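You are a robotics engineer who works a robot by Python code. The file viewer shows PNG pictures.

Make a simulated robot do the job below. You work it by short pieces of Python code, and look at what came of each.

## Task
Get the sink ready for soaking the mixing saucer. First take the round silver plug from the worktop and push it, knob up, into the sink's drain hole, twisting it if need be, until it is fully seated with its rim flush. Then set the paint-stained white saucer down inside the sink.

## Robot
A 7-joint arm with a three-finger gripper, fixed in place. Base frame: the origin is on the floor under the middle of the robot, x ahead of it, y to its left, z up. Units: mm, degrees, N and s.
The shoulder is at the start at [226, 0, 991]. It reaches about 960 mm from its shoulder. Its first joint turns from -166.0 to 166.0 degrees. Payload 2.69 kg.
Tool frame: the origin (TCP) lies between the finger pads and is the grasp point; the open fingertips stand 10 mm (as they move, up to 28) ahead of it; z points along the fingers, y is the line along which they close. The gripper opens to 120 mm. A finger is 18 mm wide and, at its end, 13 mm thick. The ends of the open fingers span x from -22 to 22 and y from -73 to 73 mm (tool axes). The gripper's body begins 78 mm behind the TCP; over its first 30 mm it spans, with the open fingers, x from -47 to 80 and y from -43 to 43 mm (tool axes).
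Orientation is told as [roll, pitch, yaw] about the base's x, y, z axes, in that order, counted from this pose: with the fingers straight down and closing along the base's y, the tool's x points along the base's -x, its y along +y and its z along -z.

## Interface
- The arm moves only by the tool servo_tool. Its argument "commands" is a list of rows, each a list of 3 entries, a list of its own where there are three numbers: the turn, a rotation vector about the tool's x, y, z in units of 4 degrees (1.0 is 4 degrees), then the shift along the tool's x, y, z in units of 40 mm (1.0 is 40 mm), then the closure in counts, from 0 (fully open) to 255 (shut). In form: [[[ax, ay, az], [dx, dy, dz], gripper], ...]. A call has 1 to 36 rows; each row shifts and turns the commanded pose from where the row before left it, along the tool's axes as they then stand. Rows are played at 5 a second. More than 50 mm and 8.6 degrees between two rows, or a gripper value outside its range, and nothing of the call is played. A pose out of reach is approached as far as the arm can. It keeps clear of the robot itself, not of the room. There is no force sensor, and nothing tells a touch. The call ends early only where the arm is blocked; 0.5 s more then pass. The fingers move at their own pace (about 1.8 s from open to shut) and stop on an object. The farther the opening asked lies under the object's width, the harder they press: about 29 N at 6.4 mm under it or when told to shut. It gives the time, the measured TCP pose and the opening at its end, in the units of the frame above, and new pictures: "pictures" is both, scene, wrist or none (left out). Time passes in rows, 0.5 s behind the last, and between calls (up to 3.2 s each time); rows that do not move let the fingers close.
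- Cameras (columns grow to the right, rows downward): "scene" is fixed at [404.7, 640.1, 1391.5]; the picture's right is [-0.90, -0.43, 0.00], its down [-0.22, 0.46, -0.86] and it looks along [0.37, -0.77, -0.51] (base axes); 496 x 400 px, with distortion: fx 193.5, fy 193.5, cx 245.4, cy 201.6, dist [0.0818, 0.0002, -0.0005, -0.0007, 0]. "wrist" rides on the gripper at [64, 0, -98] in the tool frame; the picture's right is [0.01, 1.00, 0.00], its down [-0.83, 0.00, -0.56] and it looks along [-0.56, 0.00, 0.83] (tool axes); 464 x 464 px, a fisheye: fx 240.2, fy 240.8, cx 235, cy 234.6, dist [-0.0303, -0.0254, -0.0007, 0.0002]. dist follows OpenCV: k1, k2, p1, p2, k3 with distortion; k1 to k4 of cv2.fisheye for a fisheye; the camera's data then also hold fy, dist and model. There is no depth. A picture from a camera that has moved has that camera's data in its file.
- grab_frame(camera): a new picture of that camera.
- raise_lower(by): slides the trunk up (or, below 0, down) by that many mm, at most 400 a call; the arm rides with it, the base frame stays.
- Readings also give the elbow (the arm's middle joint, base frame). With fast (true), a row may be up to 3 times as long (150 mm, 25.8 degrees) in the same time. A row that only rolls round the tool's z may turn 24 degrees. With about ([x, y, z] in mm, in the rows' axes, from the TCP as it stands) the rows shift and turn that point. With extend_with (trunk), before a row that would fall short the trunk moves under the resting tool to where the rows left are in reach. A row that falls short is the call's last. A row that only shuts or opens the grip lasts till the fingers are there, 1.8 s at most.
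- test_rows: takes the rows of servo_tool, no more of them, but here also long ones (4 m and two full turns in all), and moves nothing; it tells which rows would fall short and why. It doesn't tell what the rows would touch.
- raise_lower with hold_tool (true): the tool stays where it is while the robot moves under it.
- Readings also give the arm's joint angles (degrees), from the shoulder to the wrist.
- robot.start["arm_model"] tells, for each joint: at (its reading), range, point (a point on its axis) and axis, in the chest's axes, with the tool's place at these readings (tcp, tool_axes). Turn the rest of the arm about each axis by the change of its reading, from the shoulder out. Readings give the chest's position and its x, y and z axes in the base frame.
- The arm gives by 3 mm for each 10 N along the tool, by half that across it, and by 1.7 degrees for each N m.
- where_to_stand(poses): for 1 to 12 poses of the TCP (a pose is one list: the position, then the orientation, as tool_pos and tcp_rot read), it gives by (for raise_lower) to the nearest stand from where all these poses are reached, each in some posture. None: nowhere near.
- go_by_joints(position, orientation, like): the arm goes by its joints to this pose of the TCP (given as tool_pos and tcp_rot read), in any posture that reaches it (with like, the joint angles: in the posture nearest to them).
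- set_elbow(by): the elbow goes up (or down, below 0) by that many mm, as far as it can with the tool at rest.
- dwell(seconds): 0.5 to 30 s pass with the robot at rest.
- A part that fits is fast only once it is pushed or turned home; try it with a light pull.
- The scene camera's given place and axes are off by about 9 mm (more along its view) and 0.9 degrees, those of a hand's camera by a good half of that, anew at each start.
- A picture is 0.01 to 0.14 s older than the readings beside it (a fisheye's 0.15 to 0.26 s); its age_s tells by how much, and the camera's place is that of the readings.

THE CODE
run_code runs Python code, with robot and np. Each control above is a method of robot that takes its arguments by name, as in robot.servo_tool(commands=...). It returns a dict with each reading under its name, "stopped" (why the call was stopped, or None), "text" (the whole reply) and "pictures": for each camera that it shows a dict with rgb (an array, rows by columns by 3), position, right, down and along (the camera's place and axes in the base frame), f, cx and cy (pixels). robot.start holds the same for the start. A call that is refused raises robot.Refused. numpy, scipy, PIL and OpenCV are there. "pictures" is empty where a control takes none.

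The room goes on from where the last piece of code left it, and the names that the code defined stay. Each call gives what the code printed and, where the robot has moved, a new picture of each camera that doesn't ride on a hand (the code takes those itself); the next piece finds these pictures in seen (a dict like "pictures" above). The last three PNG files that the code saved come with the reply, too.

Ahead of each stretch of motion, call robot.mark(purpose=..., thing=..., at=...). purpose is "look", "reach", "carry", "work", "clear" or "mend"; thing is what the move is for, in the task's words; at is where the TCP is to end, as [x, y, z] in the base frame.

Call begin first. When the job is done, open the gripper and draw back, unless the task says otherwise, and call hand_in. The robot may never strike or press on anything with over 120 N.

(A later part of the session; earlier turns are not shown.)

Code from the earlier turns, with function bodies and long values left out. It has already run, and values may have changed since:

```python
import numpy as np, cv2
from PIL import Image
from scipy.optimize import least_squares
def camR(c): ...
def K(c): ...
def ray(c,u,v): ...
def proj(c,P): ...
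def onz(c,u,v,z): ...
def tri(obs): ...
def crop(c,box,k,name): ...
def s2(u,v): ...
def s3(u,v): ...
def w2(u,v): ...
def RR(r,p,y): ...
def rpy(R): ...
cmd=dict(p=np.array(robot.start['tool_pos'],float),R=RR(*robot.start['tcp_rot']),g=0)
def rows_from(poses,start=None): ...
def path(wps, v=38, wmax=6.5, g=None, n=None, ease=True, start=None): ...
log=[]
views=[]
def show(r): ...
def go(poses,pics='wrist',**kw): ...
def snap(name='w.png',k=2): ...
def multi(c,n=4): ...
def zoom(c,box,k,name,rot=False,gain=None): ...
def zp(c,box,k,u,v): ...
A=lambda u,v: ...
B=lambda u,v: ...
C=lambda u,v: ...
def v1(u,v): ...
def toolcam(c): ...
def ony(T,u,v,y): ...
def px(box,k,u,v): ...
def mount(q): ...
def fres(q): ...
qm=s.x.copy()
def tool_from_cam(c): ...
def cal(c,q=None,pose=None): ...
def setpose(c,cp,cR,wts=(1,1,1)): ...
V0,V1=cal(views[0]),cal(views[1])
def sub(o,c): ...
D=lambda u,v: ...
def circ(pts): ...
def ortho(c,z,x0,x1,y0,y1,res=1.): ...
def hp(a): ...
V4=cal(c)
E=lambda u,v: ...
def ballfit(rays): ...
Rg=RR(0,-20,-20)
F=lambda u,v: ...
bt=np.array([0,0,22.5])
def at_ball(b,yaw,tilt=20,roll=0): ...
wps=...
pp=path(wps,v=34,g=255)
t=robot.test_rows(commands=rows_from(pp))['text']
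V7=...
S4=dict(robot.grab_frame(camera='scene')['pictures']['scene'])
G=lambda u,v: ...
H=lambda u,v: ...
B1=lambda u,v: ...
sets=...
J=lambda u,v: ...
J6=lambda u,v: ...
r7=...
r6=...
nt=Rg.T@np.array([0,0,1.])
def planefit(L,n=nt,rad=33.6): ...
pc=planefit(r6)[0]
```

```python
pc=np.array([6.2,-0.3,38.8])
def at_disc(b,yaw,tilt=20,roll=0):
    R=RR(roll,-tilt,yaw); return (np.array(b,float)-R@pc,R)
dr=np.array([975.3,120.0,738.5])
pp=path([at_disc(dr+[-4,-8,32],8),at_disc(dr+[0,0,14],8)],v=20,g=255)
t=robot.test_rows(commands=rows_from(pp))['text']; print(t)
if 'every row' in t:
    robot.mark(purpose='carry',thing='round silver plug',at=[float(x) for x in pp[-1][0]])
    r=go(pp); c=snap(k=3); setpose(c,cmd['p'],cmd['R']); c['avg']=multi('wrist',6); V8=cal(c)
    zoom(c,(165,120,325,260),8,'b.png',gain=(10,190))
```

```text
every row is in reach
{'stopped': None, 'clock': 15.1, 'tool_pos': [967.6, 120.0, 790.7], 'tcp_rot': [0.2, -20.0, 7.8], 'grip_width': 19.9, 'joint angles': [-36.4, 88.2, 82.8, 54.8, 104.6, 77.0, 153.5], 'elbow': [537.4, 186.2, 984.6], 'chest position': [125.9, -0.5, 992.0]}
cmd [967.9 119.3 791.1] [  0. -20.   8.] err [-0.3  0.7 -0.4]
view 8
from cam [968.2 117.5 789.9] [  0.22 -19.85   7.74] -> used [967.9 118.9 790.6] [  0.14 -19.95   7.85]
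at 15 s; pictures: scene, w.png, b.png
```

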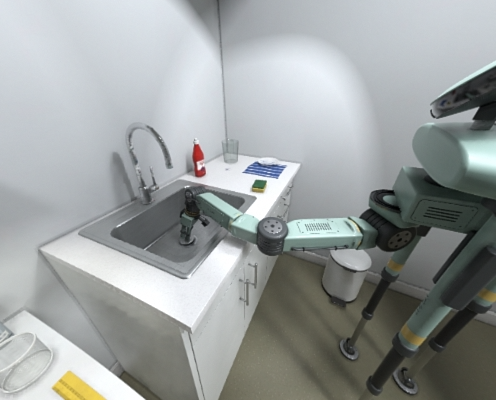

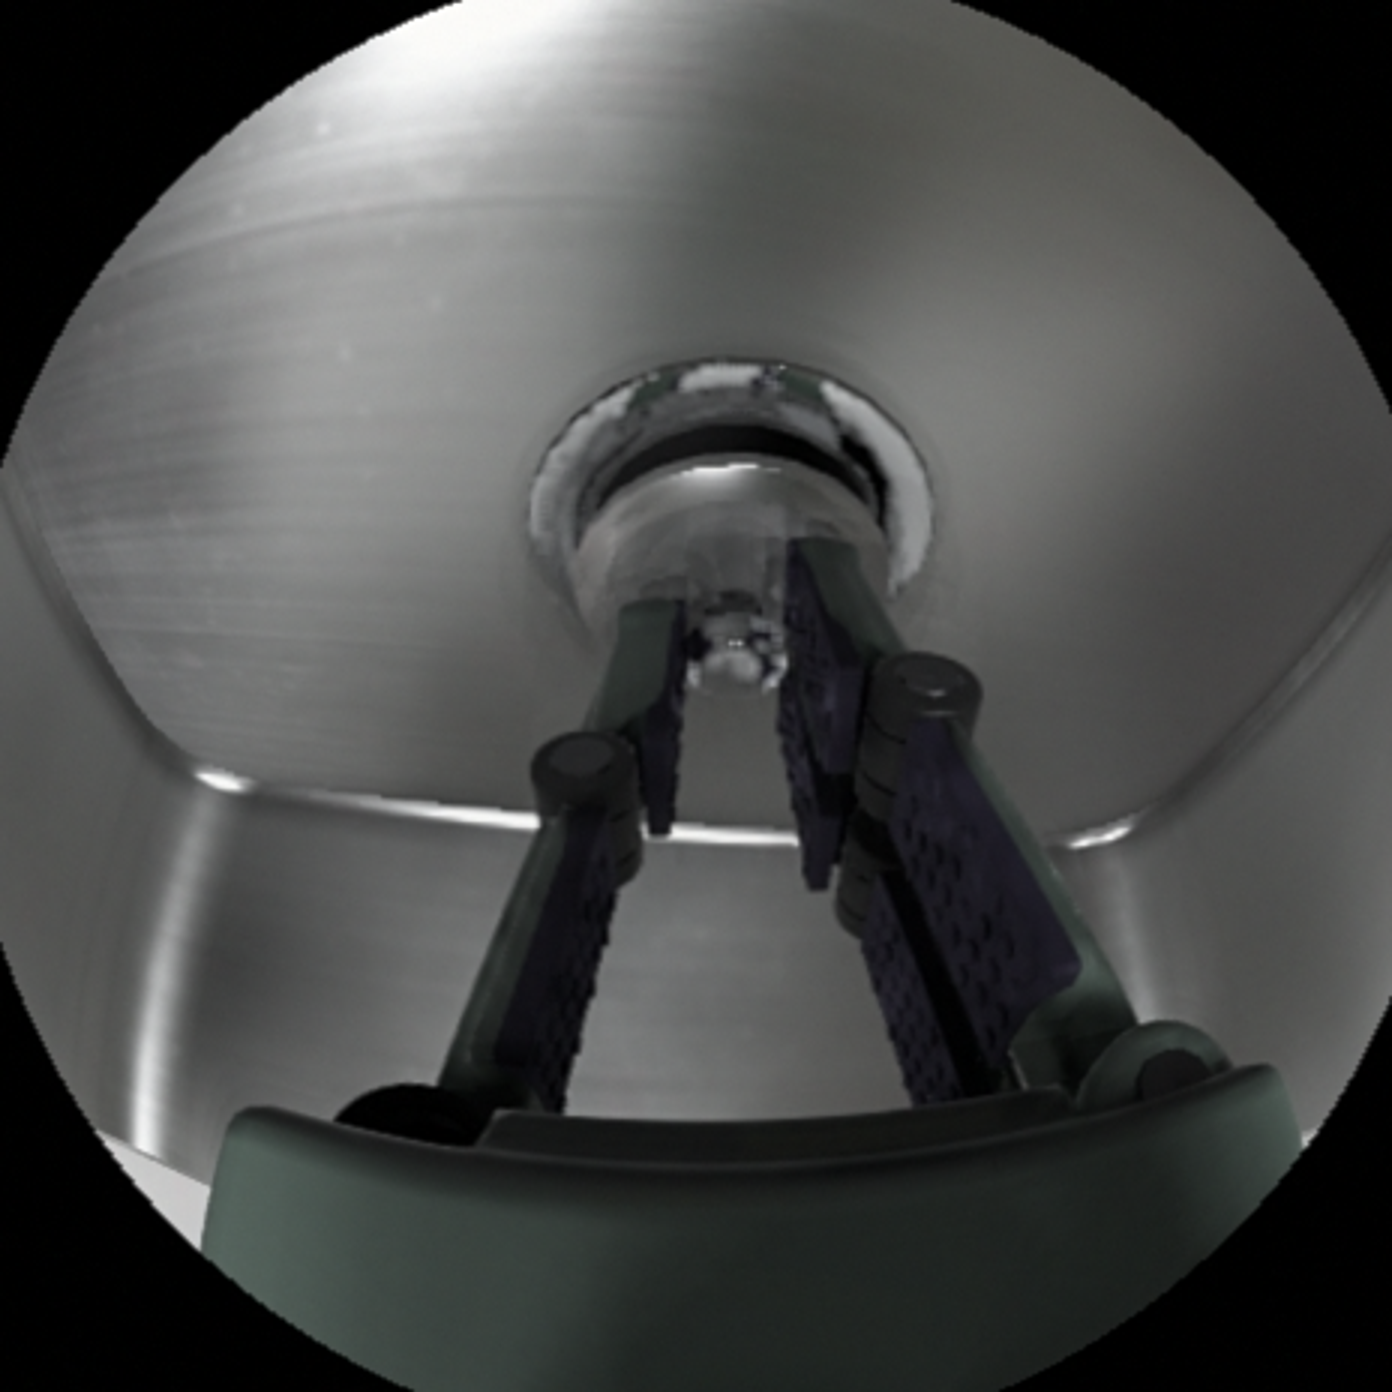

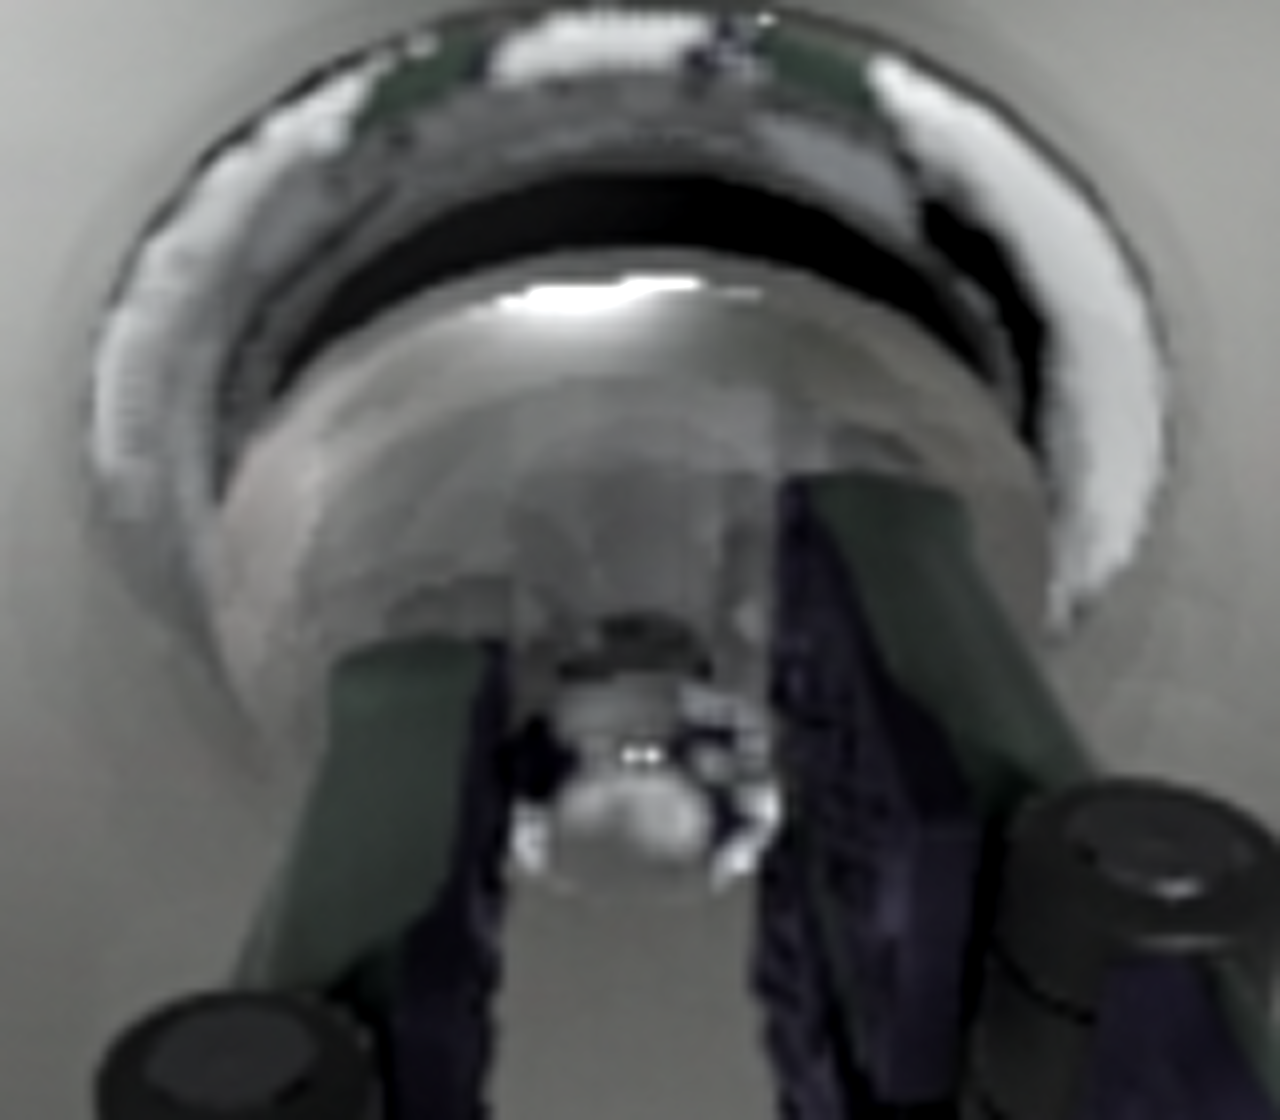

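```python
L8=lambda u,v: zp(V8,(165,120),8,u,v)
fl8=[L8(*a) for a in [(140,620),(88,490),(88,350),(130,240),(215,140),(330,60),(460,15),(630,-2),(800,12),(960,80),(1080,180),(1150,290),(1172,410),(1150,540),(1100,610)]]
dk8=[L8(*a) for a in [(275,380),(330,298),(420,228),(520,185),(630,172),(750,186),(860,232),(940,295),(990,370)]]
for n,l,l7 in (('flange',fl8,sets['flange'][0]),('dark',dk8,sets['dark'][0])):
    for z in (734,737,740,743): print(n,z,circ(np.array([onz(*o,z) for o in l])),circ(np.array([onz(*o,z) for o in l7])))
r8=[zp(mount(qm),(165,120),8,*a) for a in [(270,740),(225,660),(212,570),(240,455),(330,352),(470,278),(640,247),(800,272),(930,345),(1020,450),(1052,560)]]
p8=planefit(r8); print(p8, views[8]['p']+views[8]['R']@p8[0], views[8]['p']+views[8]['R']@pc)
```

```text
flange 734 (array([977.8, 120.2,  47.4]), np.float64(0.26)) (array([977.1, 121.7,  46.9]), np.float64(0.54))
flange 737 (array([975.2, 119.7,  46.2]), np.float64(0.26)) (array([974.9, 120.6,  46. ]), np.float64(0.53))
flange 740 (array([972.6, 119.1,  45.1]), np.float64(0.25)) (array([972.7, 119.4,  45.2]), np.float64(0.52))
flange 743 (array([970.1, 118.6,  43.9]), np.float64(0.24)) (array([970.5, 118.3,  44.4]), np.float64(0.51))
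dark 734 (array([978. , 120.7,  32.1]), np.float64(0.13)) (array([978.5, 122. ,  31.9]), np.float64(0.48))
dark 737 (array([975.5, 120.2,  31.3]), np.float64(0.13)) (array([976.3, 120.8,  31.3]), np.float64(0.47))
dark 740 (array([972.9, 119.6,  30.5]), np.float64(0.13)) (array([974.1, 119.7,  30.8]), np.float64(0.46))
dark 743 (array([970.3, 119.1,  29.8]), np.float64(0.12)) (array([971.9, 118.5,  30.2]), np.float64(0.45))
(array([ 6.1, -0.5, 40. ]), np.float64(0.41)) [975.80567243 119.60644056 750.88940018] [975.27990031 119.7329231  751.9837337 ]
at 15 s; pictures: none, as the robot has not moved
```

```python
dr=np.array([975.1,120.1,737.5])
pp=[at_disc(dr+[0,0,h],8)+(255,) for h in (9,4,0,-3,-3)]
robot.mark(purpose='work',thing='round silver plug into the drain hole',at=[float(x) for x in pp[-1][0]])
r=go(pp); c=snap(k=3); setpose(c,cmd['p'],cmd['R'],(1,1,0)); c['avg']=multi('wrist',6); V9=cal(c)
zoom(c,(160,120,330,260),8,'b.png',gain=(10,190)); print(c['p']+c['R']@pc)
```

```text
{'stopped': None, 'clock': 16.2, 'tool_pos': [967.0, 118.5, 782.6], 'tcp_rot': [0.1, -20.7, 7.8], 'grip_width': 19.9, 'joint angles': [-36.8, 87.3, 83.3, 55.6, 105.2, 75.7, 153.0], 'elbow': [534.5, 188.4, 981.9], 'chest position': [124.5, 0.5, 992.9]}
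cmd [967.7 119.4 773.1] [  0. -20.   8.] err [-0.7 -0.9  9.5]
view 9
from cam [967.9 118.5 781.8] [  0.09 -20.59   7.75] -> used [967.4 118.5 782.2] [  0.09 -20.64   7.77]
[975.2706721  119.34498127 743.72615654]
at 16 s; pictures: scene, w.png, b.png
```

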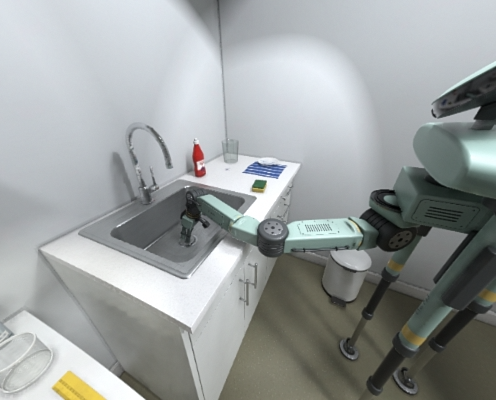

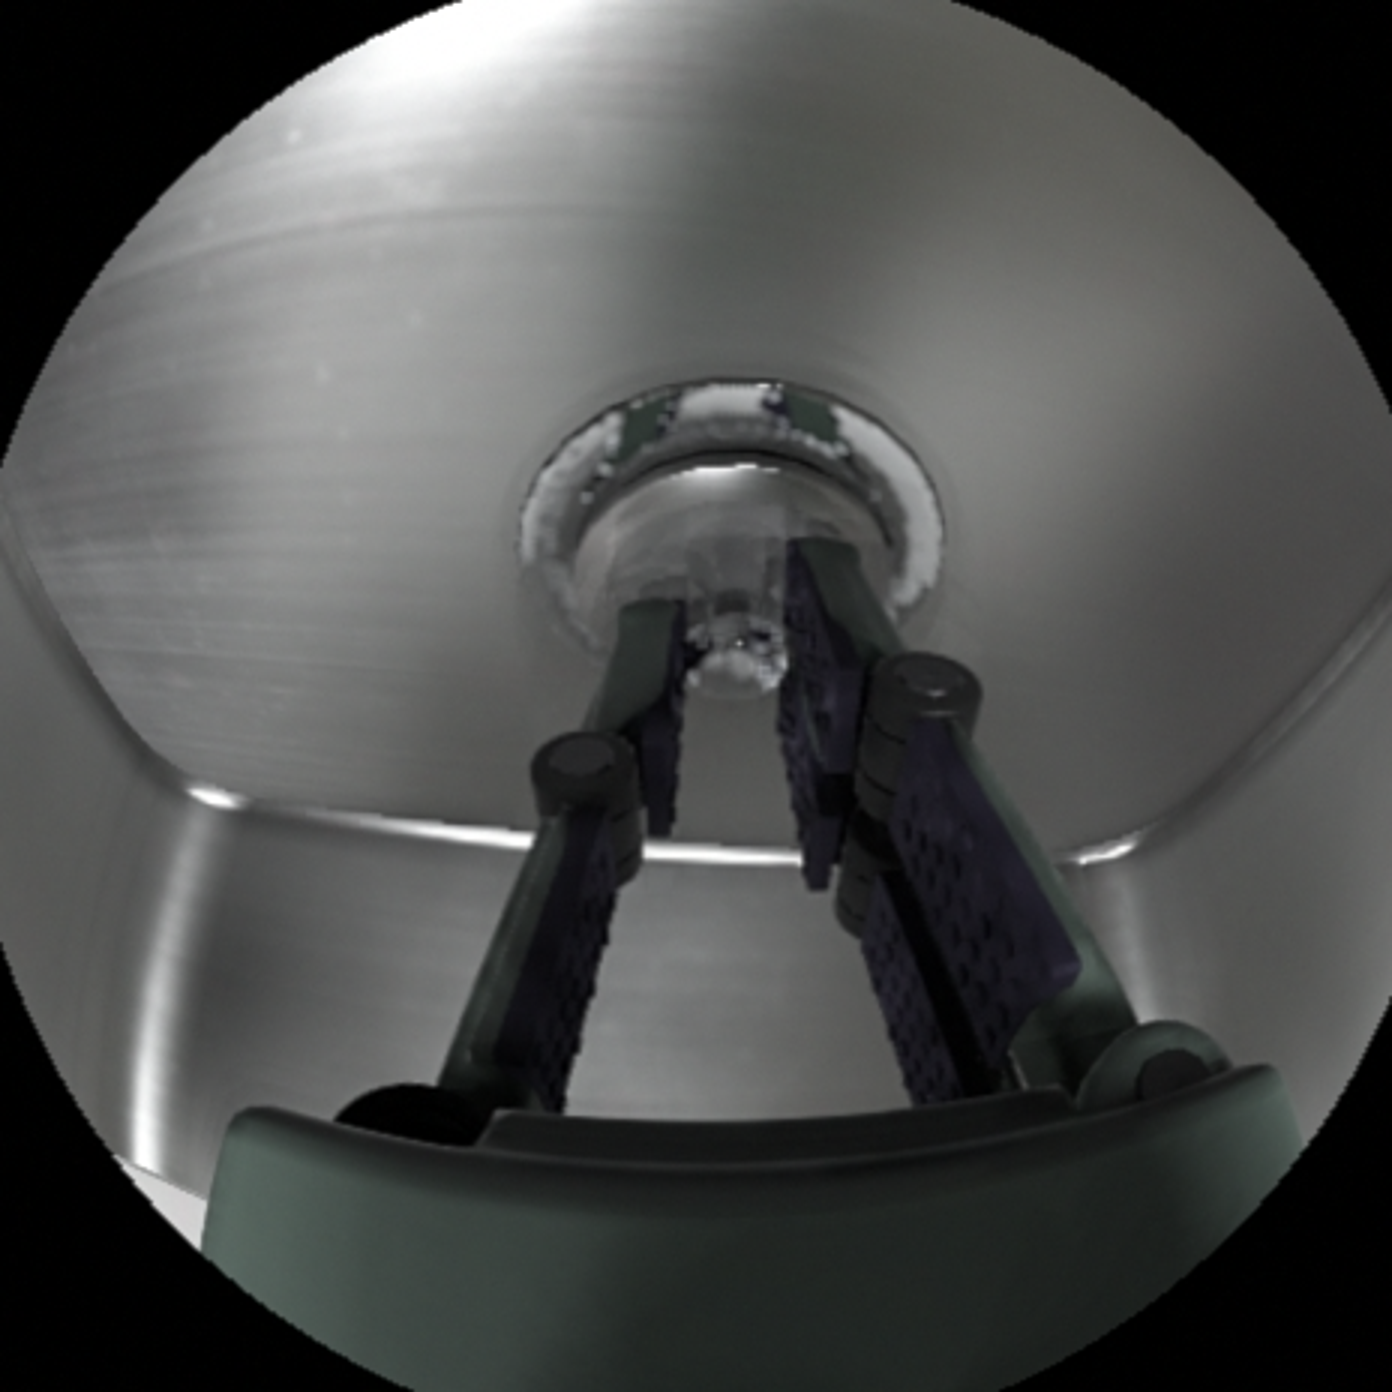

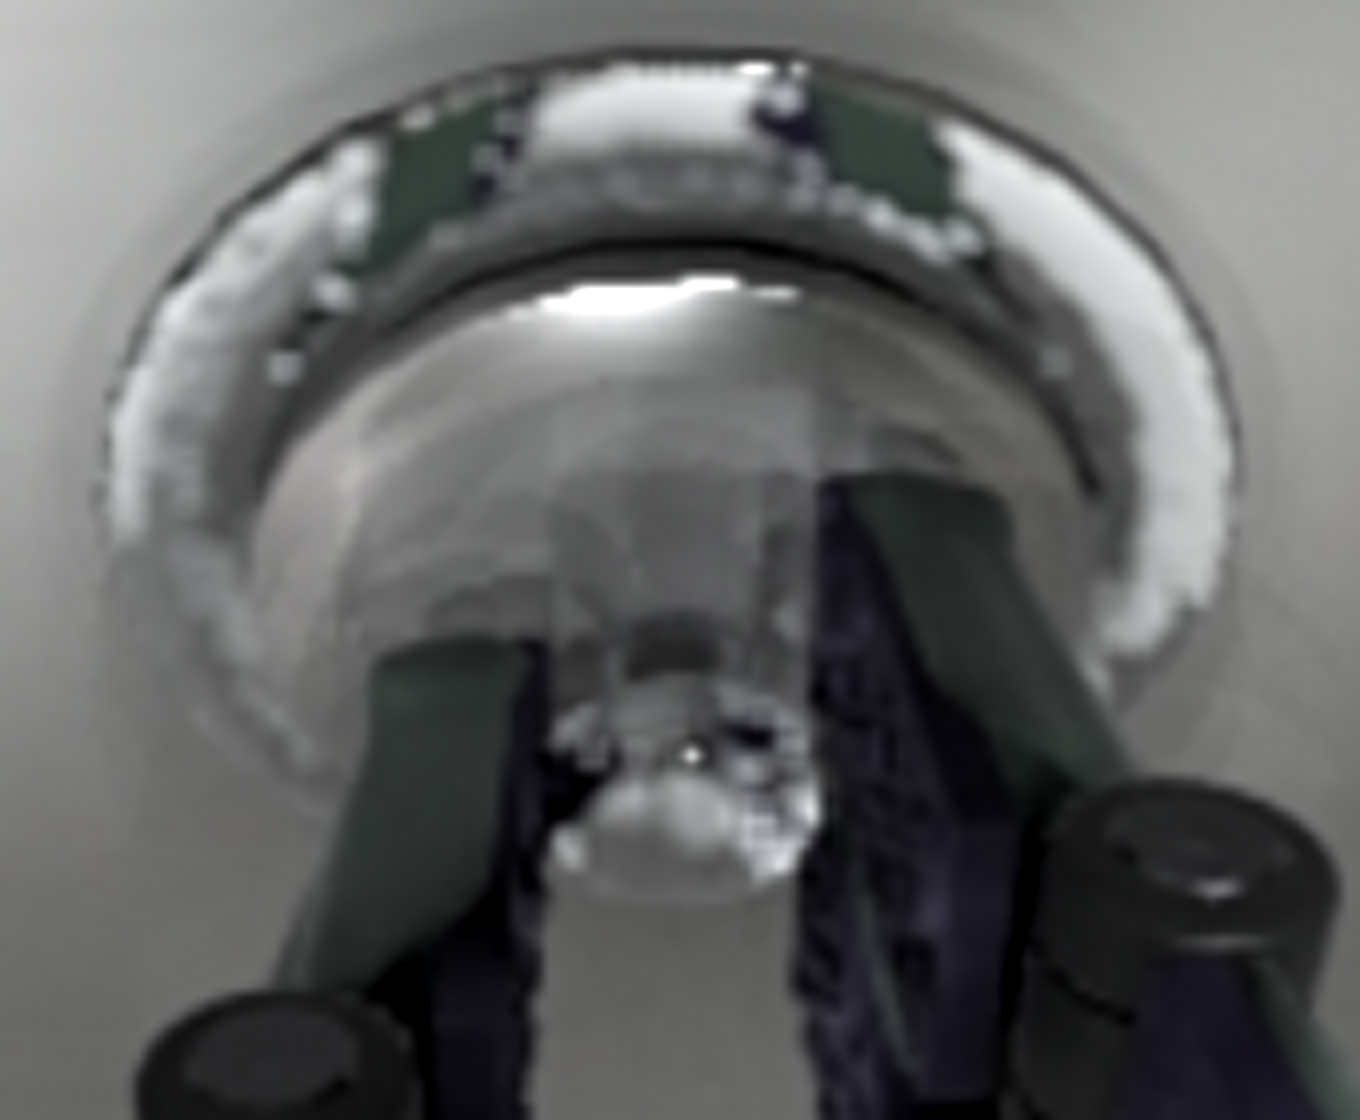

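```python
pp=[at_disc(dr+[0,0,-3-min(2,i)],y)+(255,) for i,y in enumerate((11,16,21,26,31,35,36))]
t=robot.test_rows(commands=rows_from(pp))['text']; print(t)
if 'every row' in t:
    robot.mark(purpose='work',thing='round silver plug: twist it home',at=[float(x) for x in pp[-1][0]])
    r=go(pp); c=snap(k=3); setpose(c,cmd['p'],cmd['R'],(1,1,0)); c['avg']=multi('wrist',6); V10=cal(c)
    zoom(c,(160,120,330,260),8,'b.png',gain=(10,190)); print(c['p']+c['R']@pc)
```

```text
every row is in reach
{'stopped': None, 'clock': 17.8, 'tool_pos': [969.1, 121.1, 780.3], 'tcp_rot': [0.5, -20.7, 35.1], 'grip_width': 19.9, 'joint angles': [-30.9, 89.0, 86.5, 50.2, 110.3, 80.7, 124.5], 'elbow': [554.5, 154.2, 987.9], 'chest position': [124.5, 0.7, 992.8]}
cmd [968.9 116.  771.1] [  0. -20.  36.] err [0.2 5.1 9.2]
view 10
from cam [970.3 117.5 781.7] [  0.48 -20.67  35.19] -> used [969.7 119.3 781. ] [  0.49 -20.69  35.15]
[976.12837519 123.85443994 742.50428736]
at 18 s; pictures: scene, w.png, b.png
```

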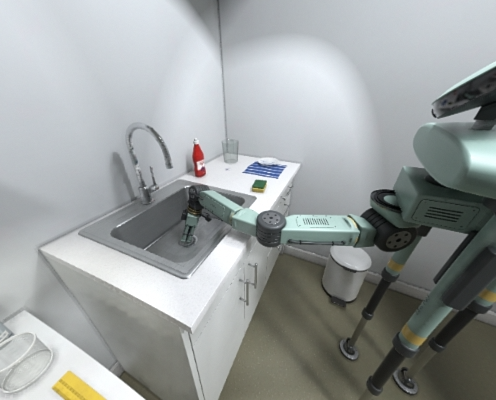

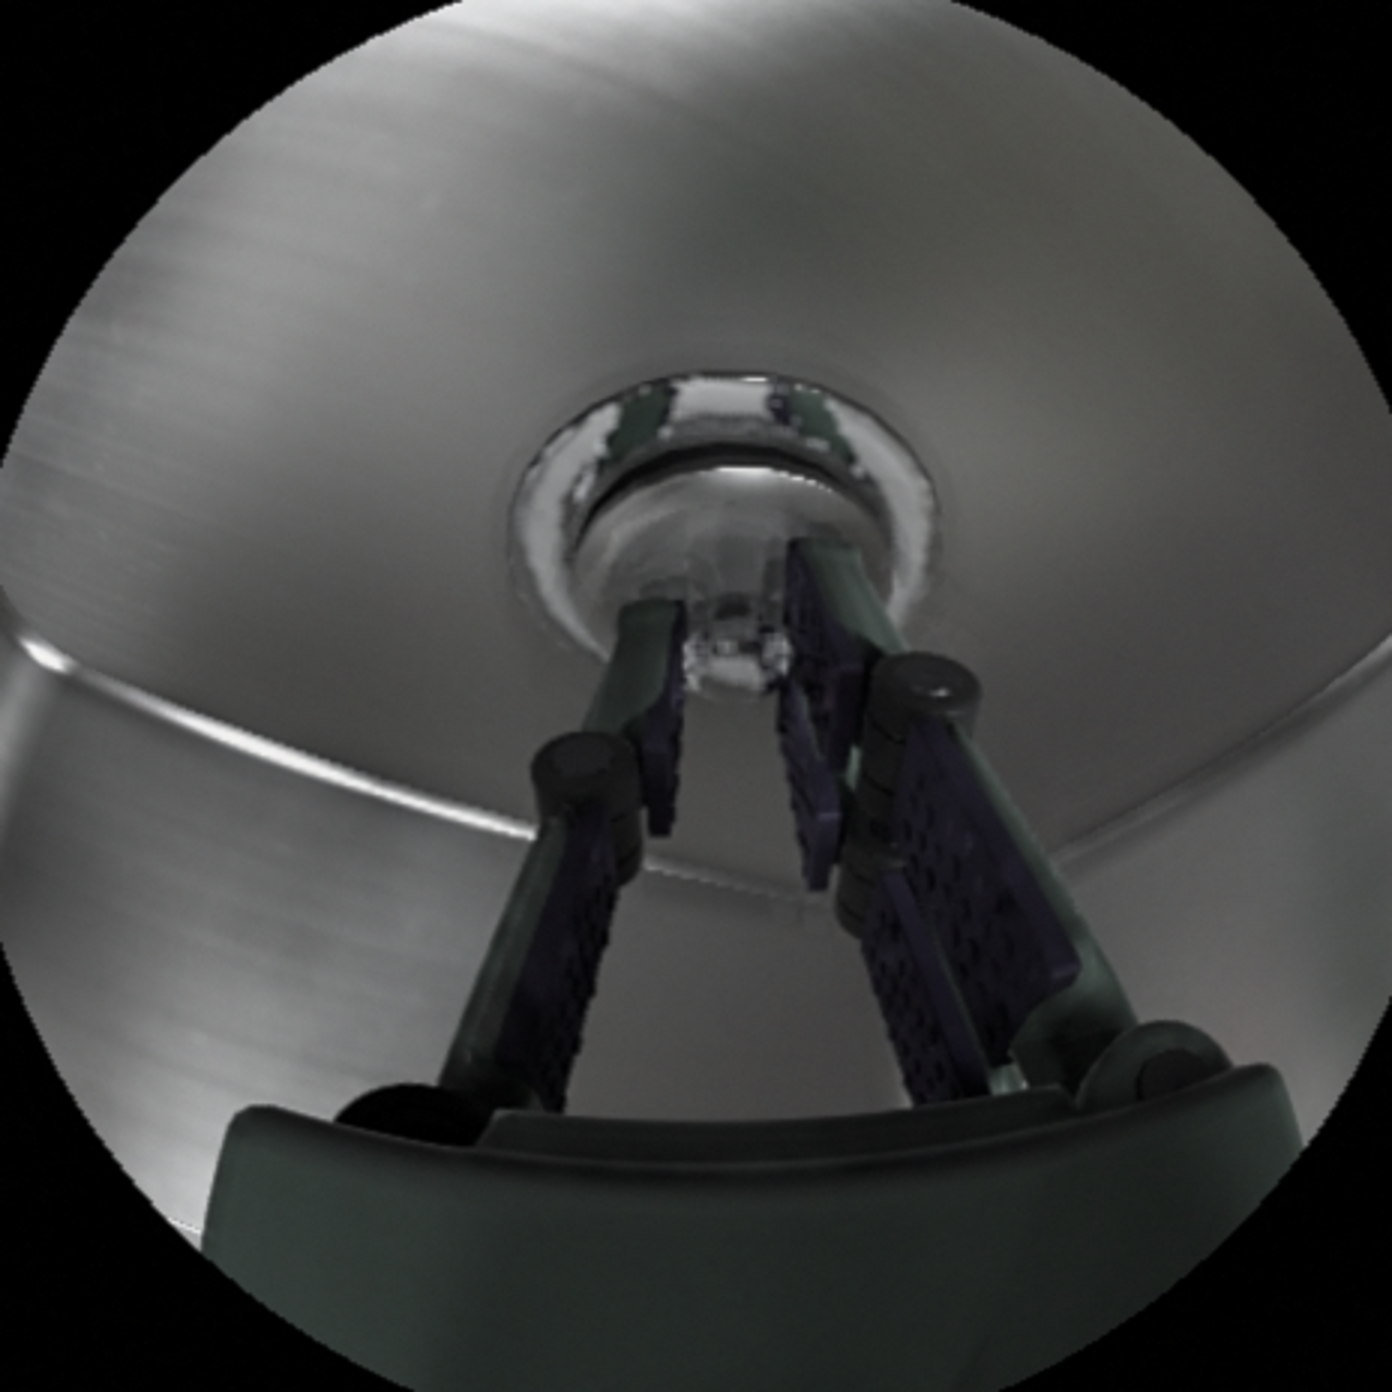

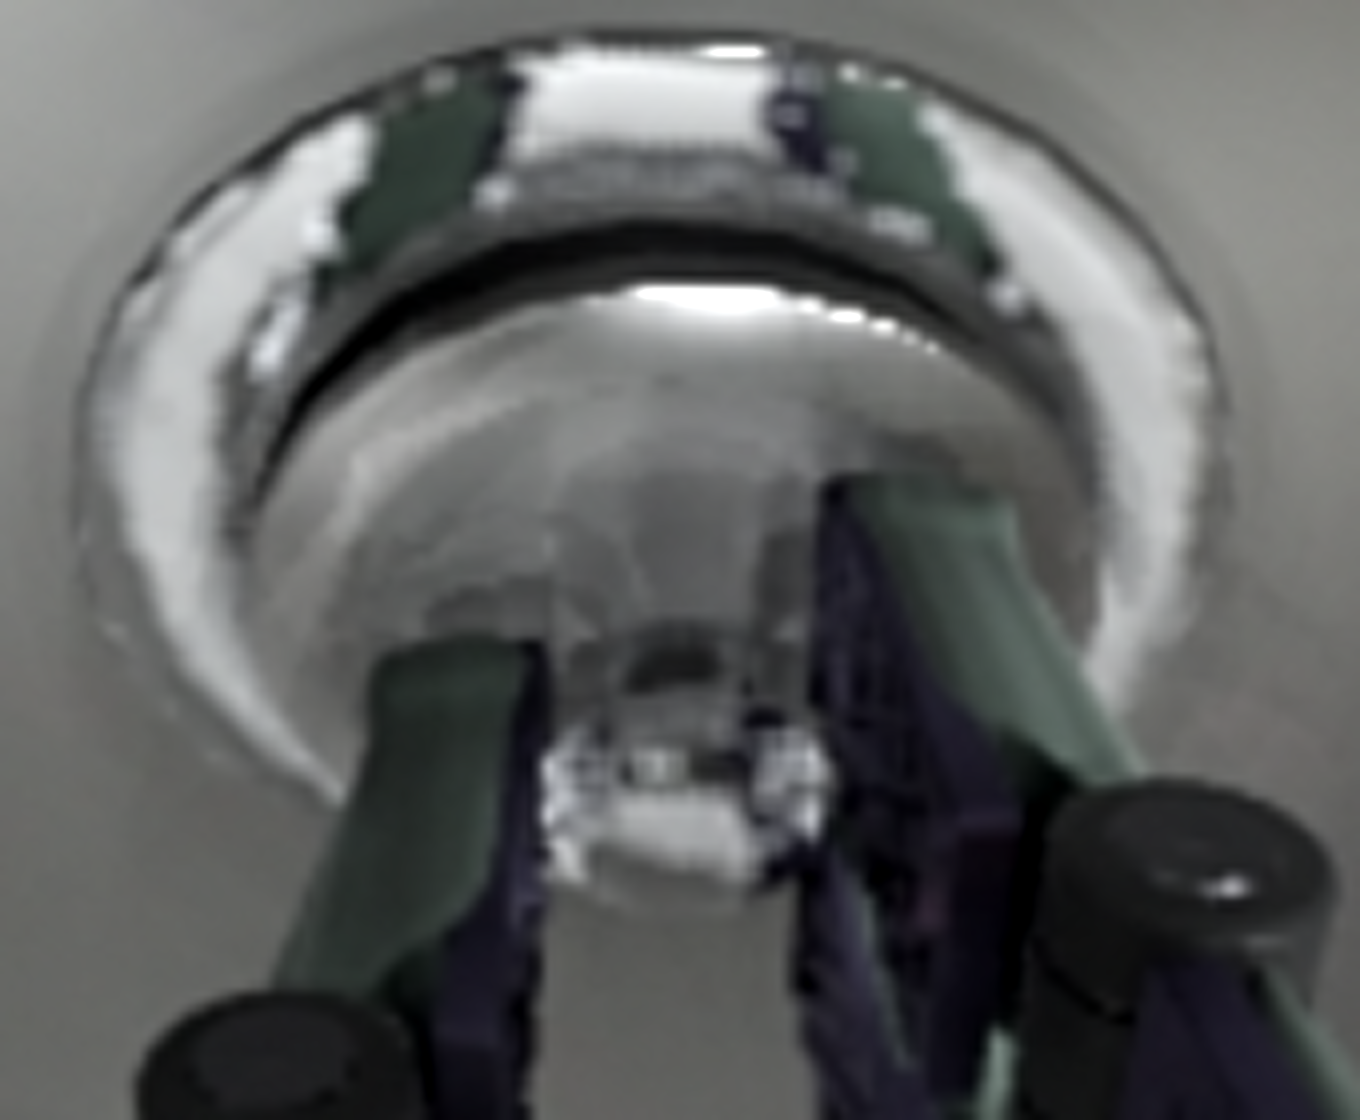

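```python
TM=mount(qm)
def zt_(box,k,L): return [zp(TM,box,k,*a) for a in L]
f8=[(TM,)+o[1:] for o in fl8]
f9=zt_((160,120),8,[(115,600),(100,480),(122,380),(170,280),(240,200),(340,122),(480,66),(660,43),(830,58),(980,112),(1100,195),(1190,305),(1240,440),(1230,560),(1170,655)])
f10=zt_((160,120),8,[(190,740),(100,620),(73,480),(95,350),(170,225),(290,122),(450,50),(640,24),(830,42),(1000,115),(1130,220),(1205,340),(1225,450),(1200,590),(1140,690)])
for n,f,c in (('8',f8,views[8]),('9',f9,views[9]),('10',f10,views[10])):
    n_=c['R'].T@np.array([0,0,1.]); q,e=planefit(f,n_,46.2); off=c['R']@(pc-q)
    print(n,'flange in tool',q,e,'world',(c['p']+c['R']@q).round(1),'plug-flange (world)',off.round(1))
ims=[]
for i in (8,9,10):
    a=views[i]['avg'][115:215,165:325].astype(np.float32); ims.append(np.clip((cv2.resize(a,None,fx=6,fy=6,interpolation=cv2.INTER_CUBIC)/190)**.7*255 if False else cv2.resize(a,None,fx=6,fy=6,interpolation=cv2.INTER_CUBIC)*1.6,0,255))
Image.fromarray(np.vstack(ims).astype(np.uint8)).save('a.png')
S5=dict(robot.grab_frame(camera='scene')['pictures']['scene']); S5['avg']=multi('scene',10); zoom(S5,(168,215,210,257),22,'c.png',gain=(10,200))
print(log[-1]['text'])
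```

```text
8 flange in tool [11.4 -0.4 52.8] 0.26 world [975.2 119.7 737. ] plug-flange (world) [ 0.1  0.1 14.9]
9 flange in tool [ 9.1 -0.4 44.7] 0.38 world [974.7 119.2 737.2] plug-flange (world) [0.6 0.2 6.5]
10 flange in tool [10.6 -2.1 41.9] 0.29 world [974.7 120.7 738. ] plug-flange (world) [1.4 3.2 4.5]
clock: 17.8
tool_pos: [969.1, 121.1, 780.3]
tcp_rot: [0.5, -20.7, 35.1]
grip_width: 19.9
joint angles: [-30.9, 89.0, 86.5, 50.2, 110.3, 80.7, 124.5]
elbow: [554.5, 154.2, 987.9]
joints allow a turn about the tool's z of: [50.0, -310.0]
trunk travel left (down, up): [-568.0, 45.0]
chest position: [124.5, 0.7, 992.8]
chest axes: [[1.0, 0.0, 0.0018], [0.0, 1.0, 0.0], [-0.0018, 0.0, 1.0]]
at 18 s; pictures: a.png, c.png
```

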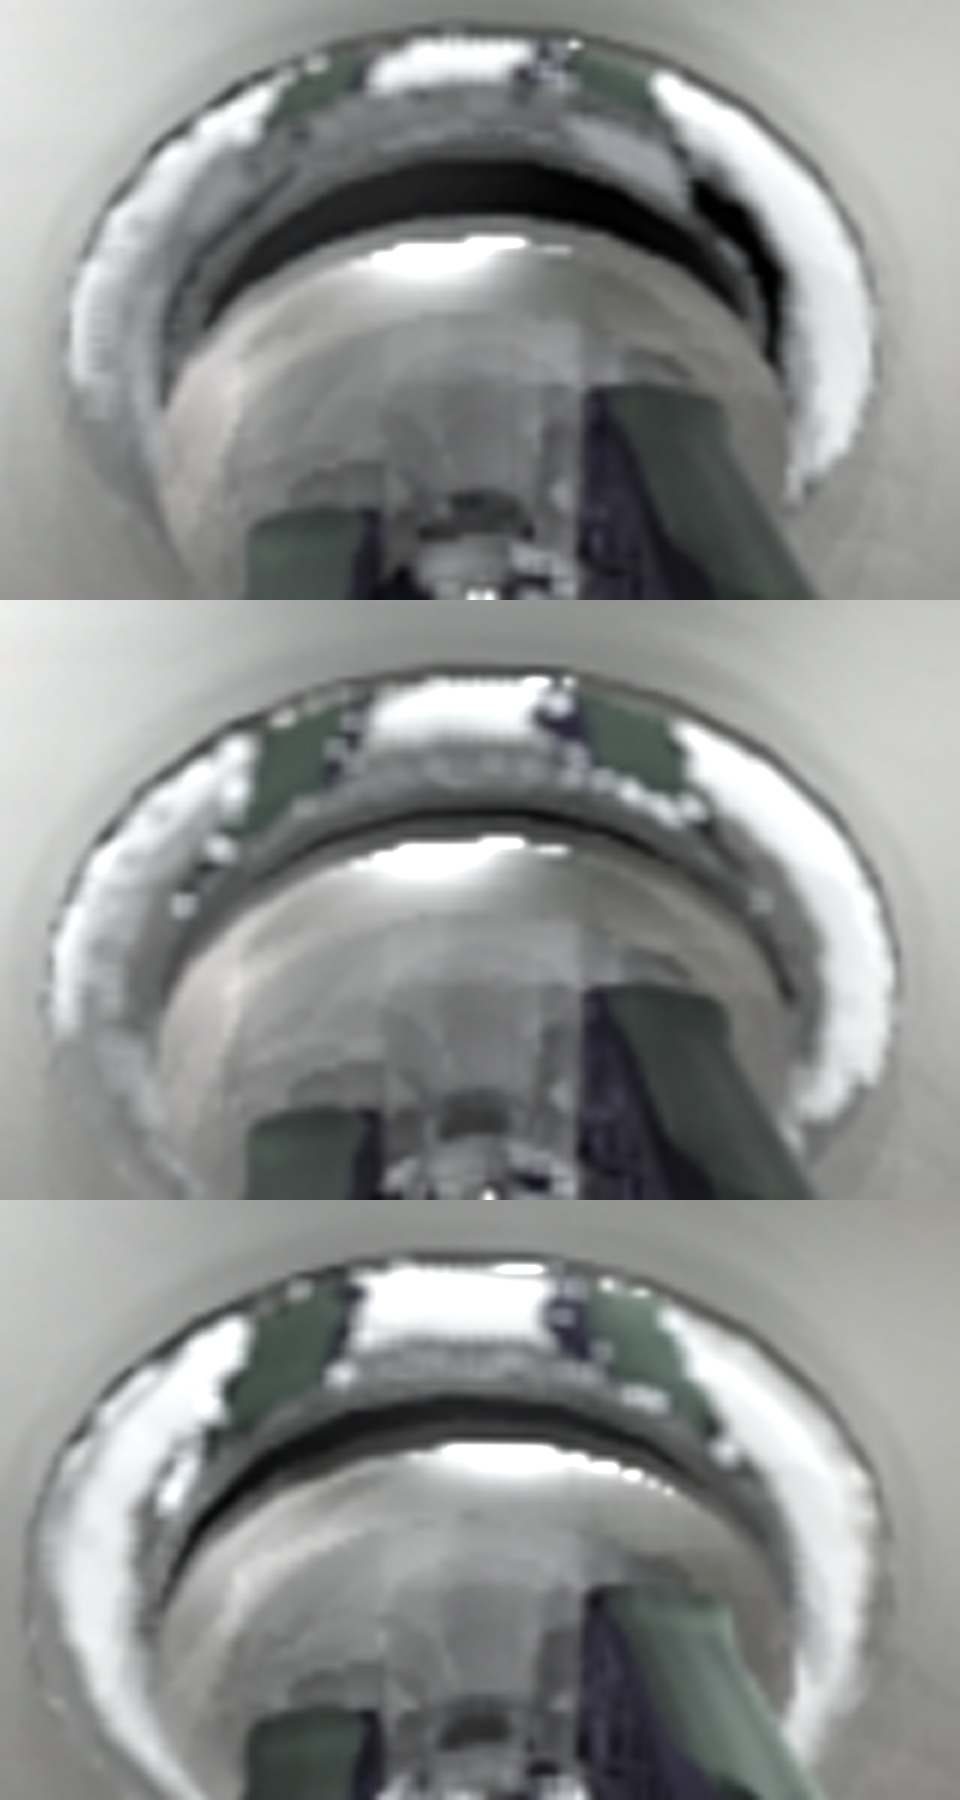

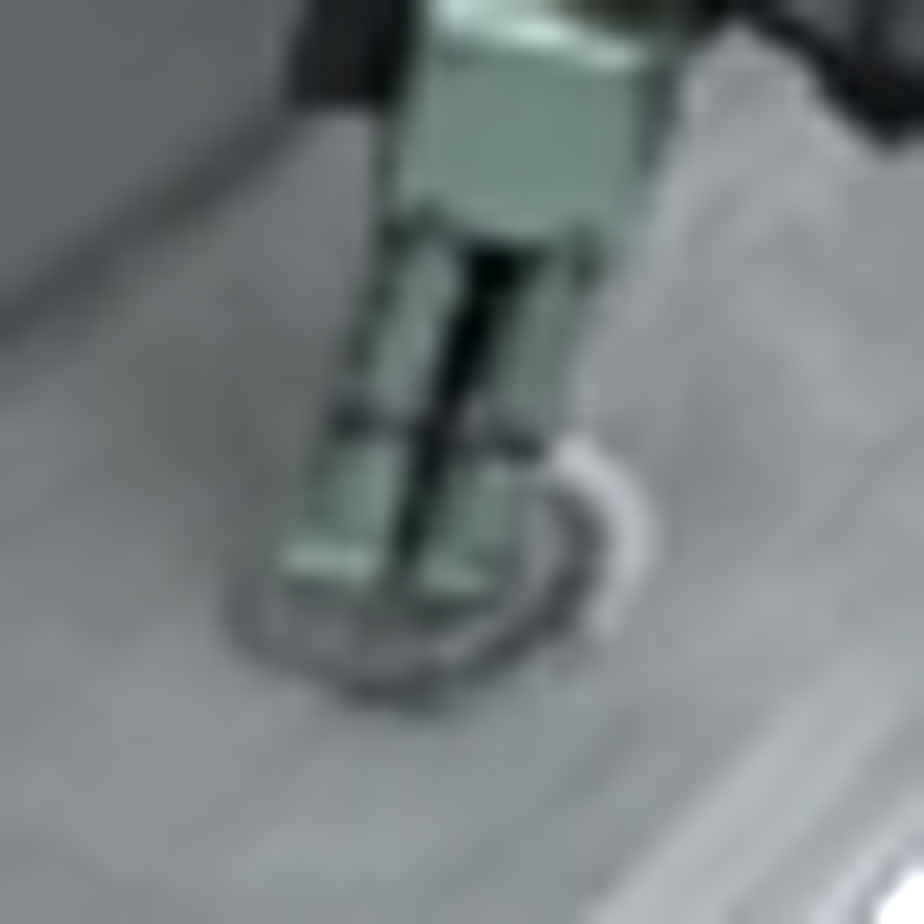

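```python
pp=[at_disc(dr+[-0.3,-0.7,h],y)+(255,) for h,y in ((-6,33),(-7.5,28),(-9,23),(-10,18),(-11,13),(-11,9),(-11,8))]
t=robot.test_rows(commands=rows_from(pp))['text']; print(t)
if 'every row' in t:
    robot.mark(purpose='work',thing='round silver plug: twist it home',at=[float(x) for x in pp[-1][0]])
    r=go(pp); c=snap(k=3); setpose(c,cmd['p'],cmd['R'],(1,1,0)); c['avg']=multi('wrist',6); V11=cal(c)
    zoom(c,(160,120,330,260),8,'b.png',gain=(10,190)); print(c['p']+c['R']@pc)
```

```text
every row is in reach
{'stopped': None, 'clock': 19.6, 'tool_pos': [965.4, 117.4, 780.1], 'tcp_rot': [0.2, -20.3, 8.7], 'grip_width': 21.1, 'joint angles': [-36.4, 87.3, 83.2, 55.4, 105.6, 76.3, 151.9], 'elbow': [535.3, 183.7, 979.0], 'chest position': [122.8, -0.2, 990.5]}
cmd [967.4 118.7 765.1] [  0. -20.   8.] err [-2.  -1.3 15. ]
view 11
from cam [966.4 116.6 779.7] [  0.1  -20.26   8.83] -> used [965.9 117.  779.9] [  0.15 -20.28   8.76]
[973.48581596 117.98598121 741.36117906]
at 20 s; pictures: scene, w.png, b.png
```

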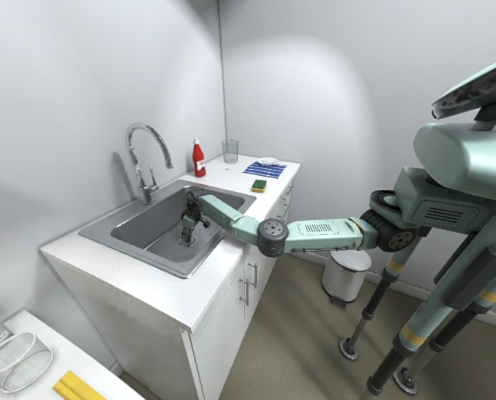

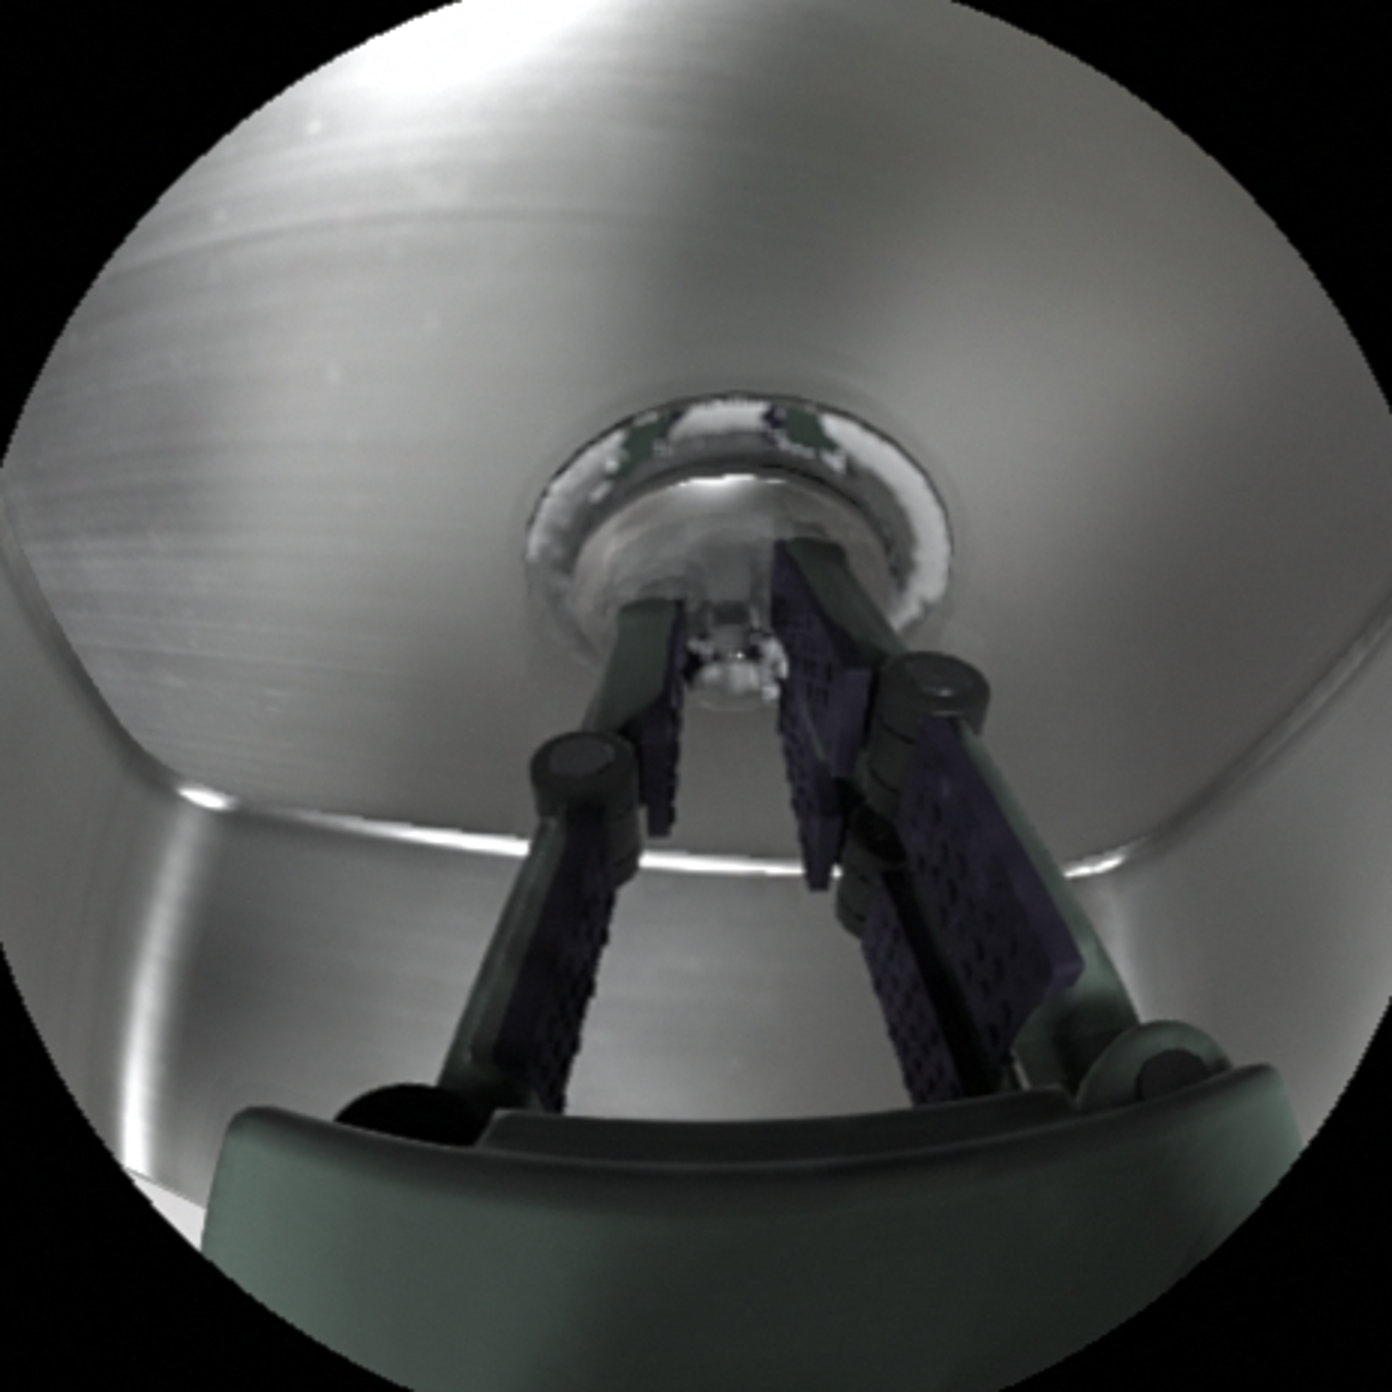

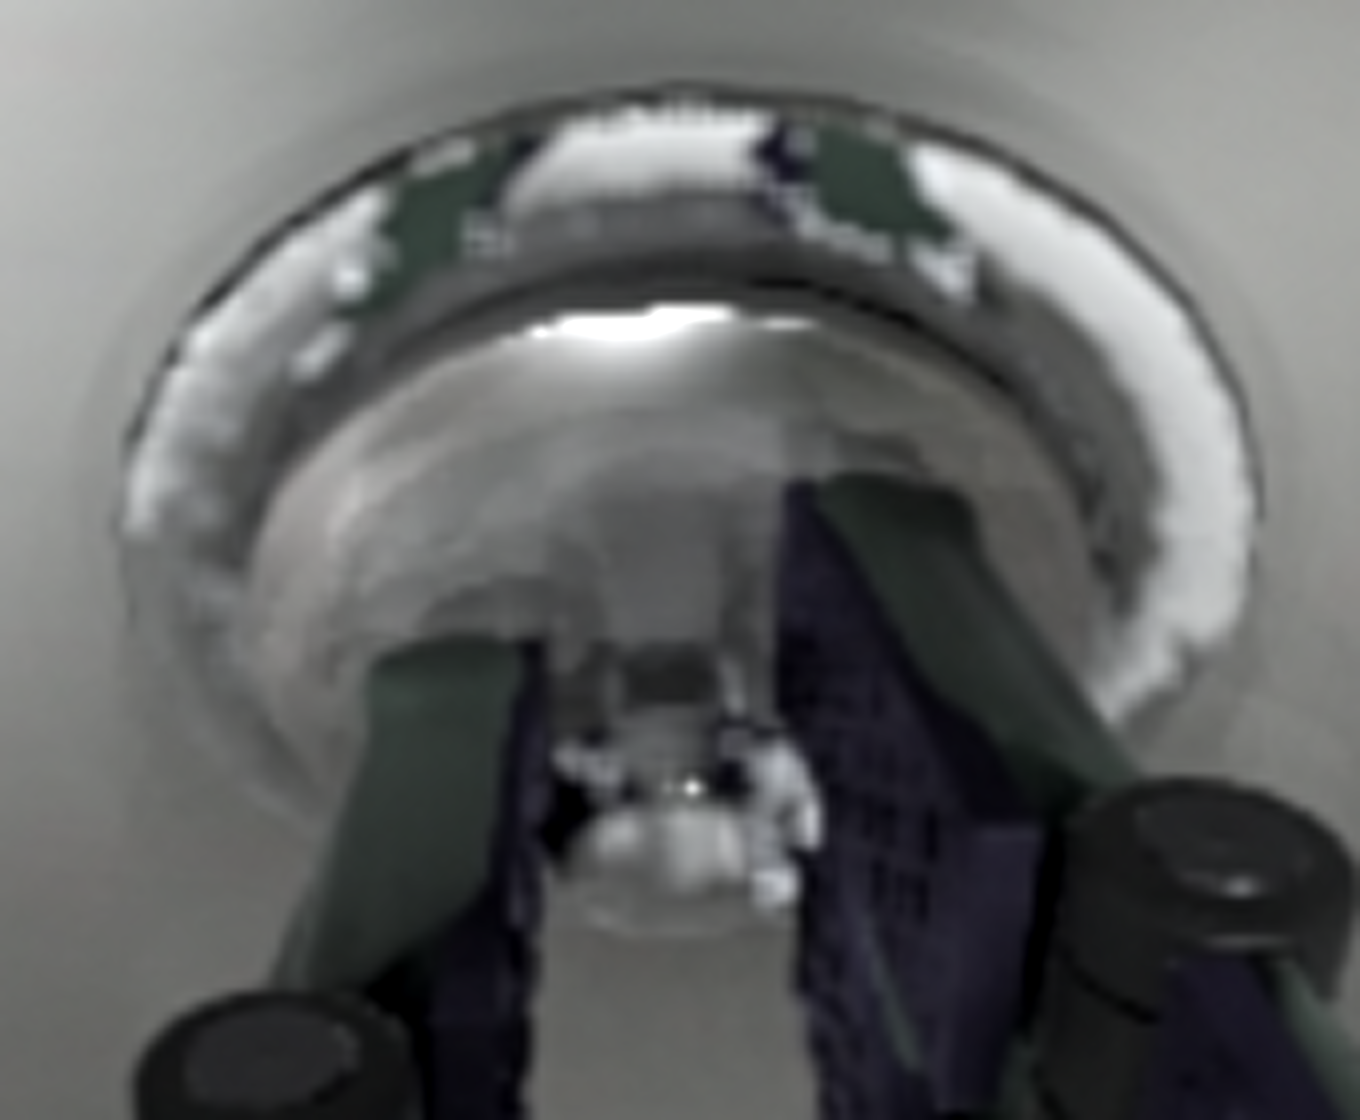

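```python
Rq=RR(0,-20,8.3)
pp=[(np.array([966.8,118.2,z]),Rq,255) for z in (773,780,783,784.5,784.5)]
robot.mark(purpose='work',thing='round silver plug: try it with a light pull',at=[float(x) for x in pp[-1][0]])
r=go(pp); c=snap(k=3); setpose(c,cmd['p'],cmd['R'],(1,1,0)); c['avg']=multi('wrist',6); V12=cal(c)
zoom(c,(160,120,330,260),8,'b.png',gain=(10,190))
```

```text
{'stopped': None, 'clock': 20.6, 'tool_pos': [966.0, 119.1, 784.7], 'tcp_rot': [0.0, -19.6, 8.2], 'grip_width': 21.1, 'joint angles': [-36.5, 87.9, 83.0, 55.1, 104.7, 76.9, 152.8], 'elbow': [535.2, 184.1, 980.3], 'chest position': [125.9, 0.3, 990.1]}
cmd [966.8 118.2 784.5] [  0.  -20.    8.3] err [-0.8  0.9  0.2]
view 12
from cam [967.  117.2 783.6] [ 1.000e-02 -1.969e+01  8.210e+00] -> used [966.5 118.1 784.1] [  0.   -19.65   8.2 ]
at 21 s; pictures: scene, w.png, b.png
```

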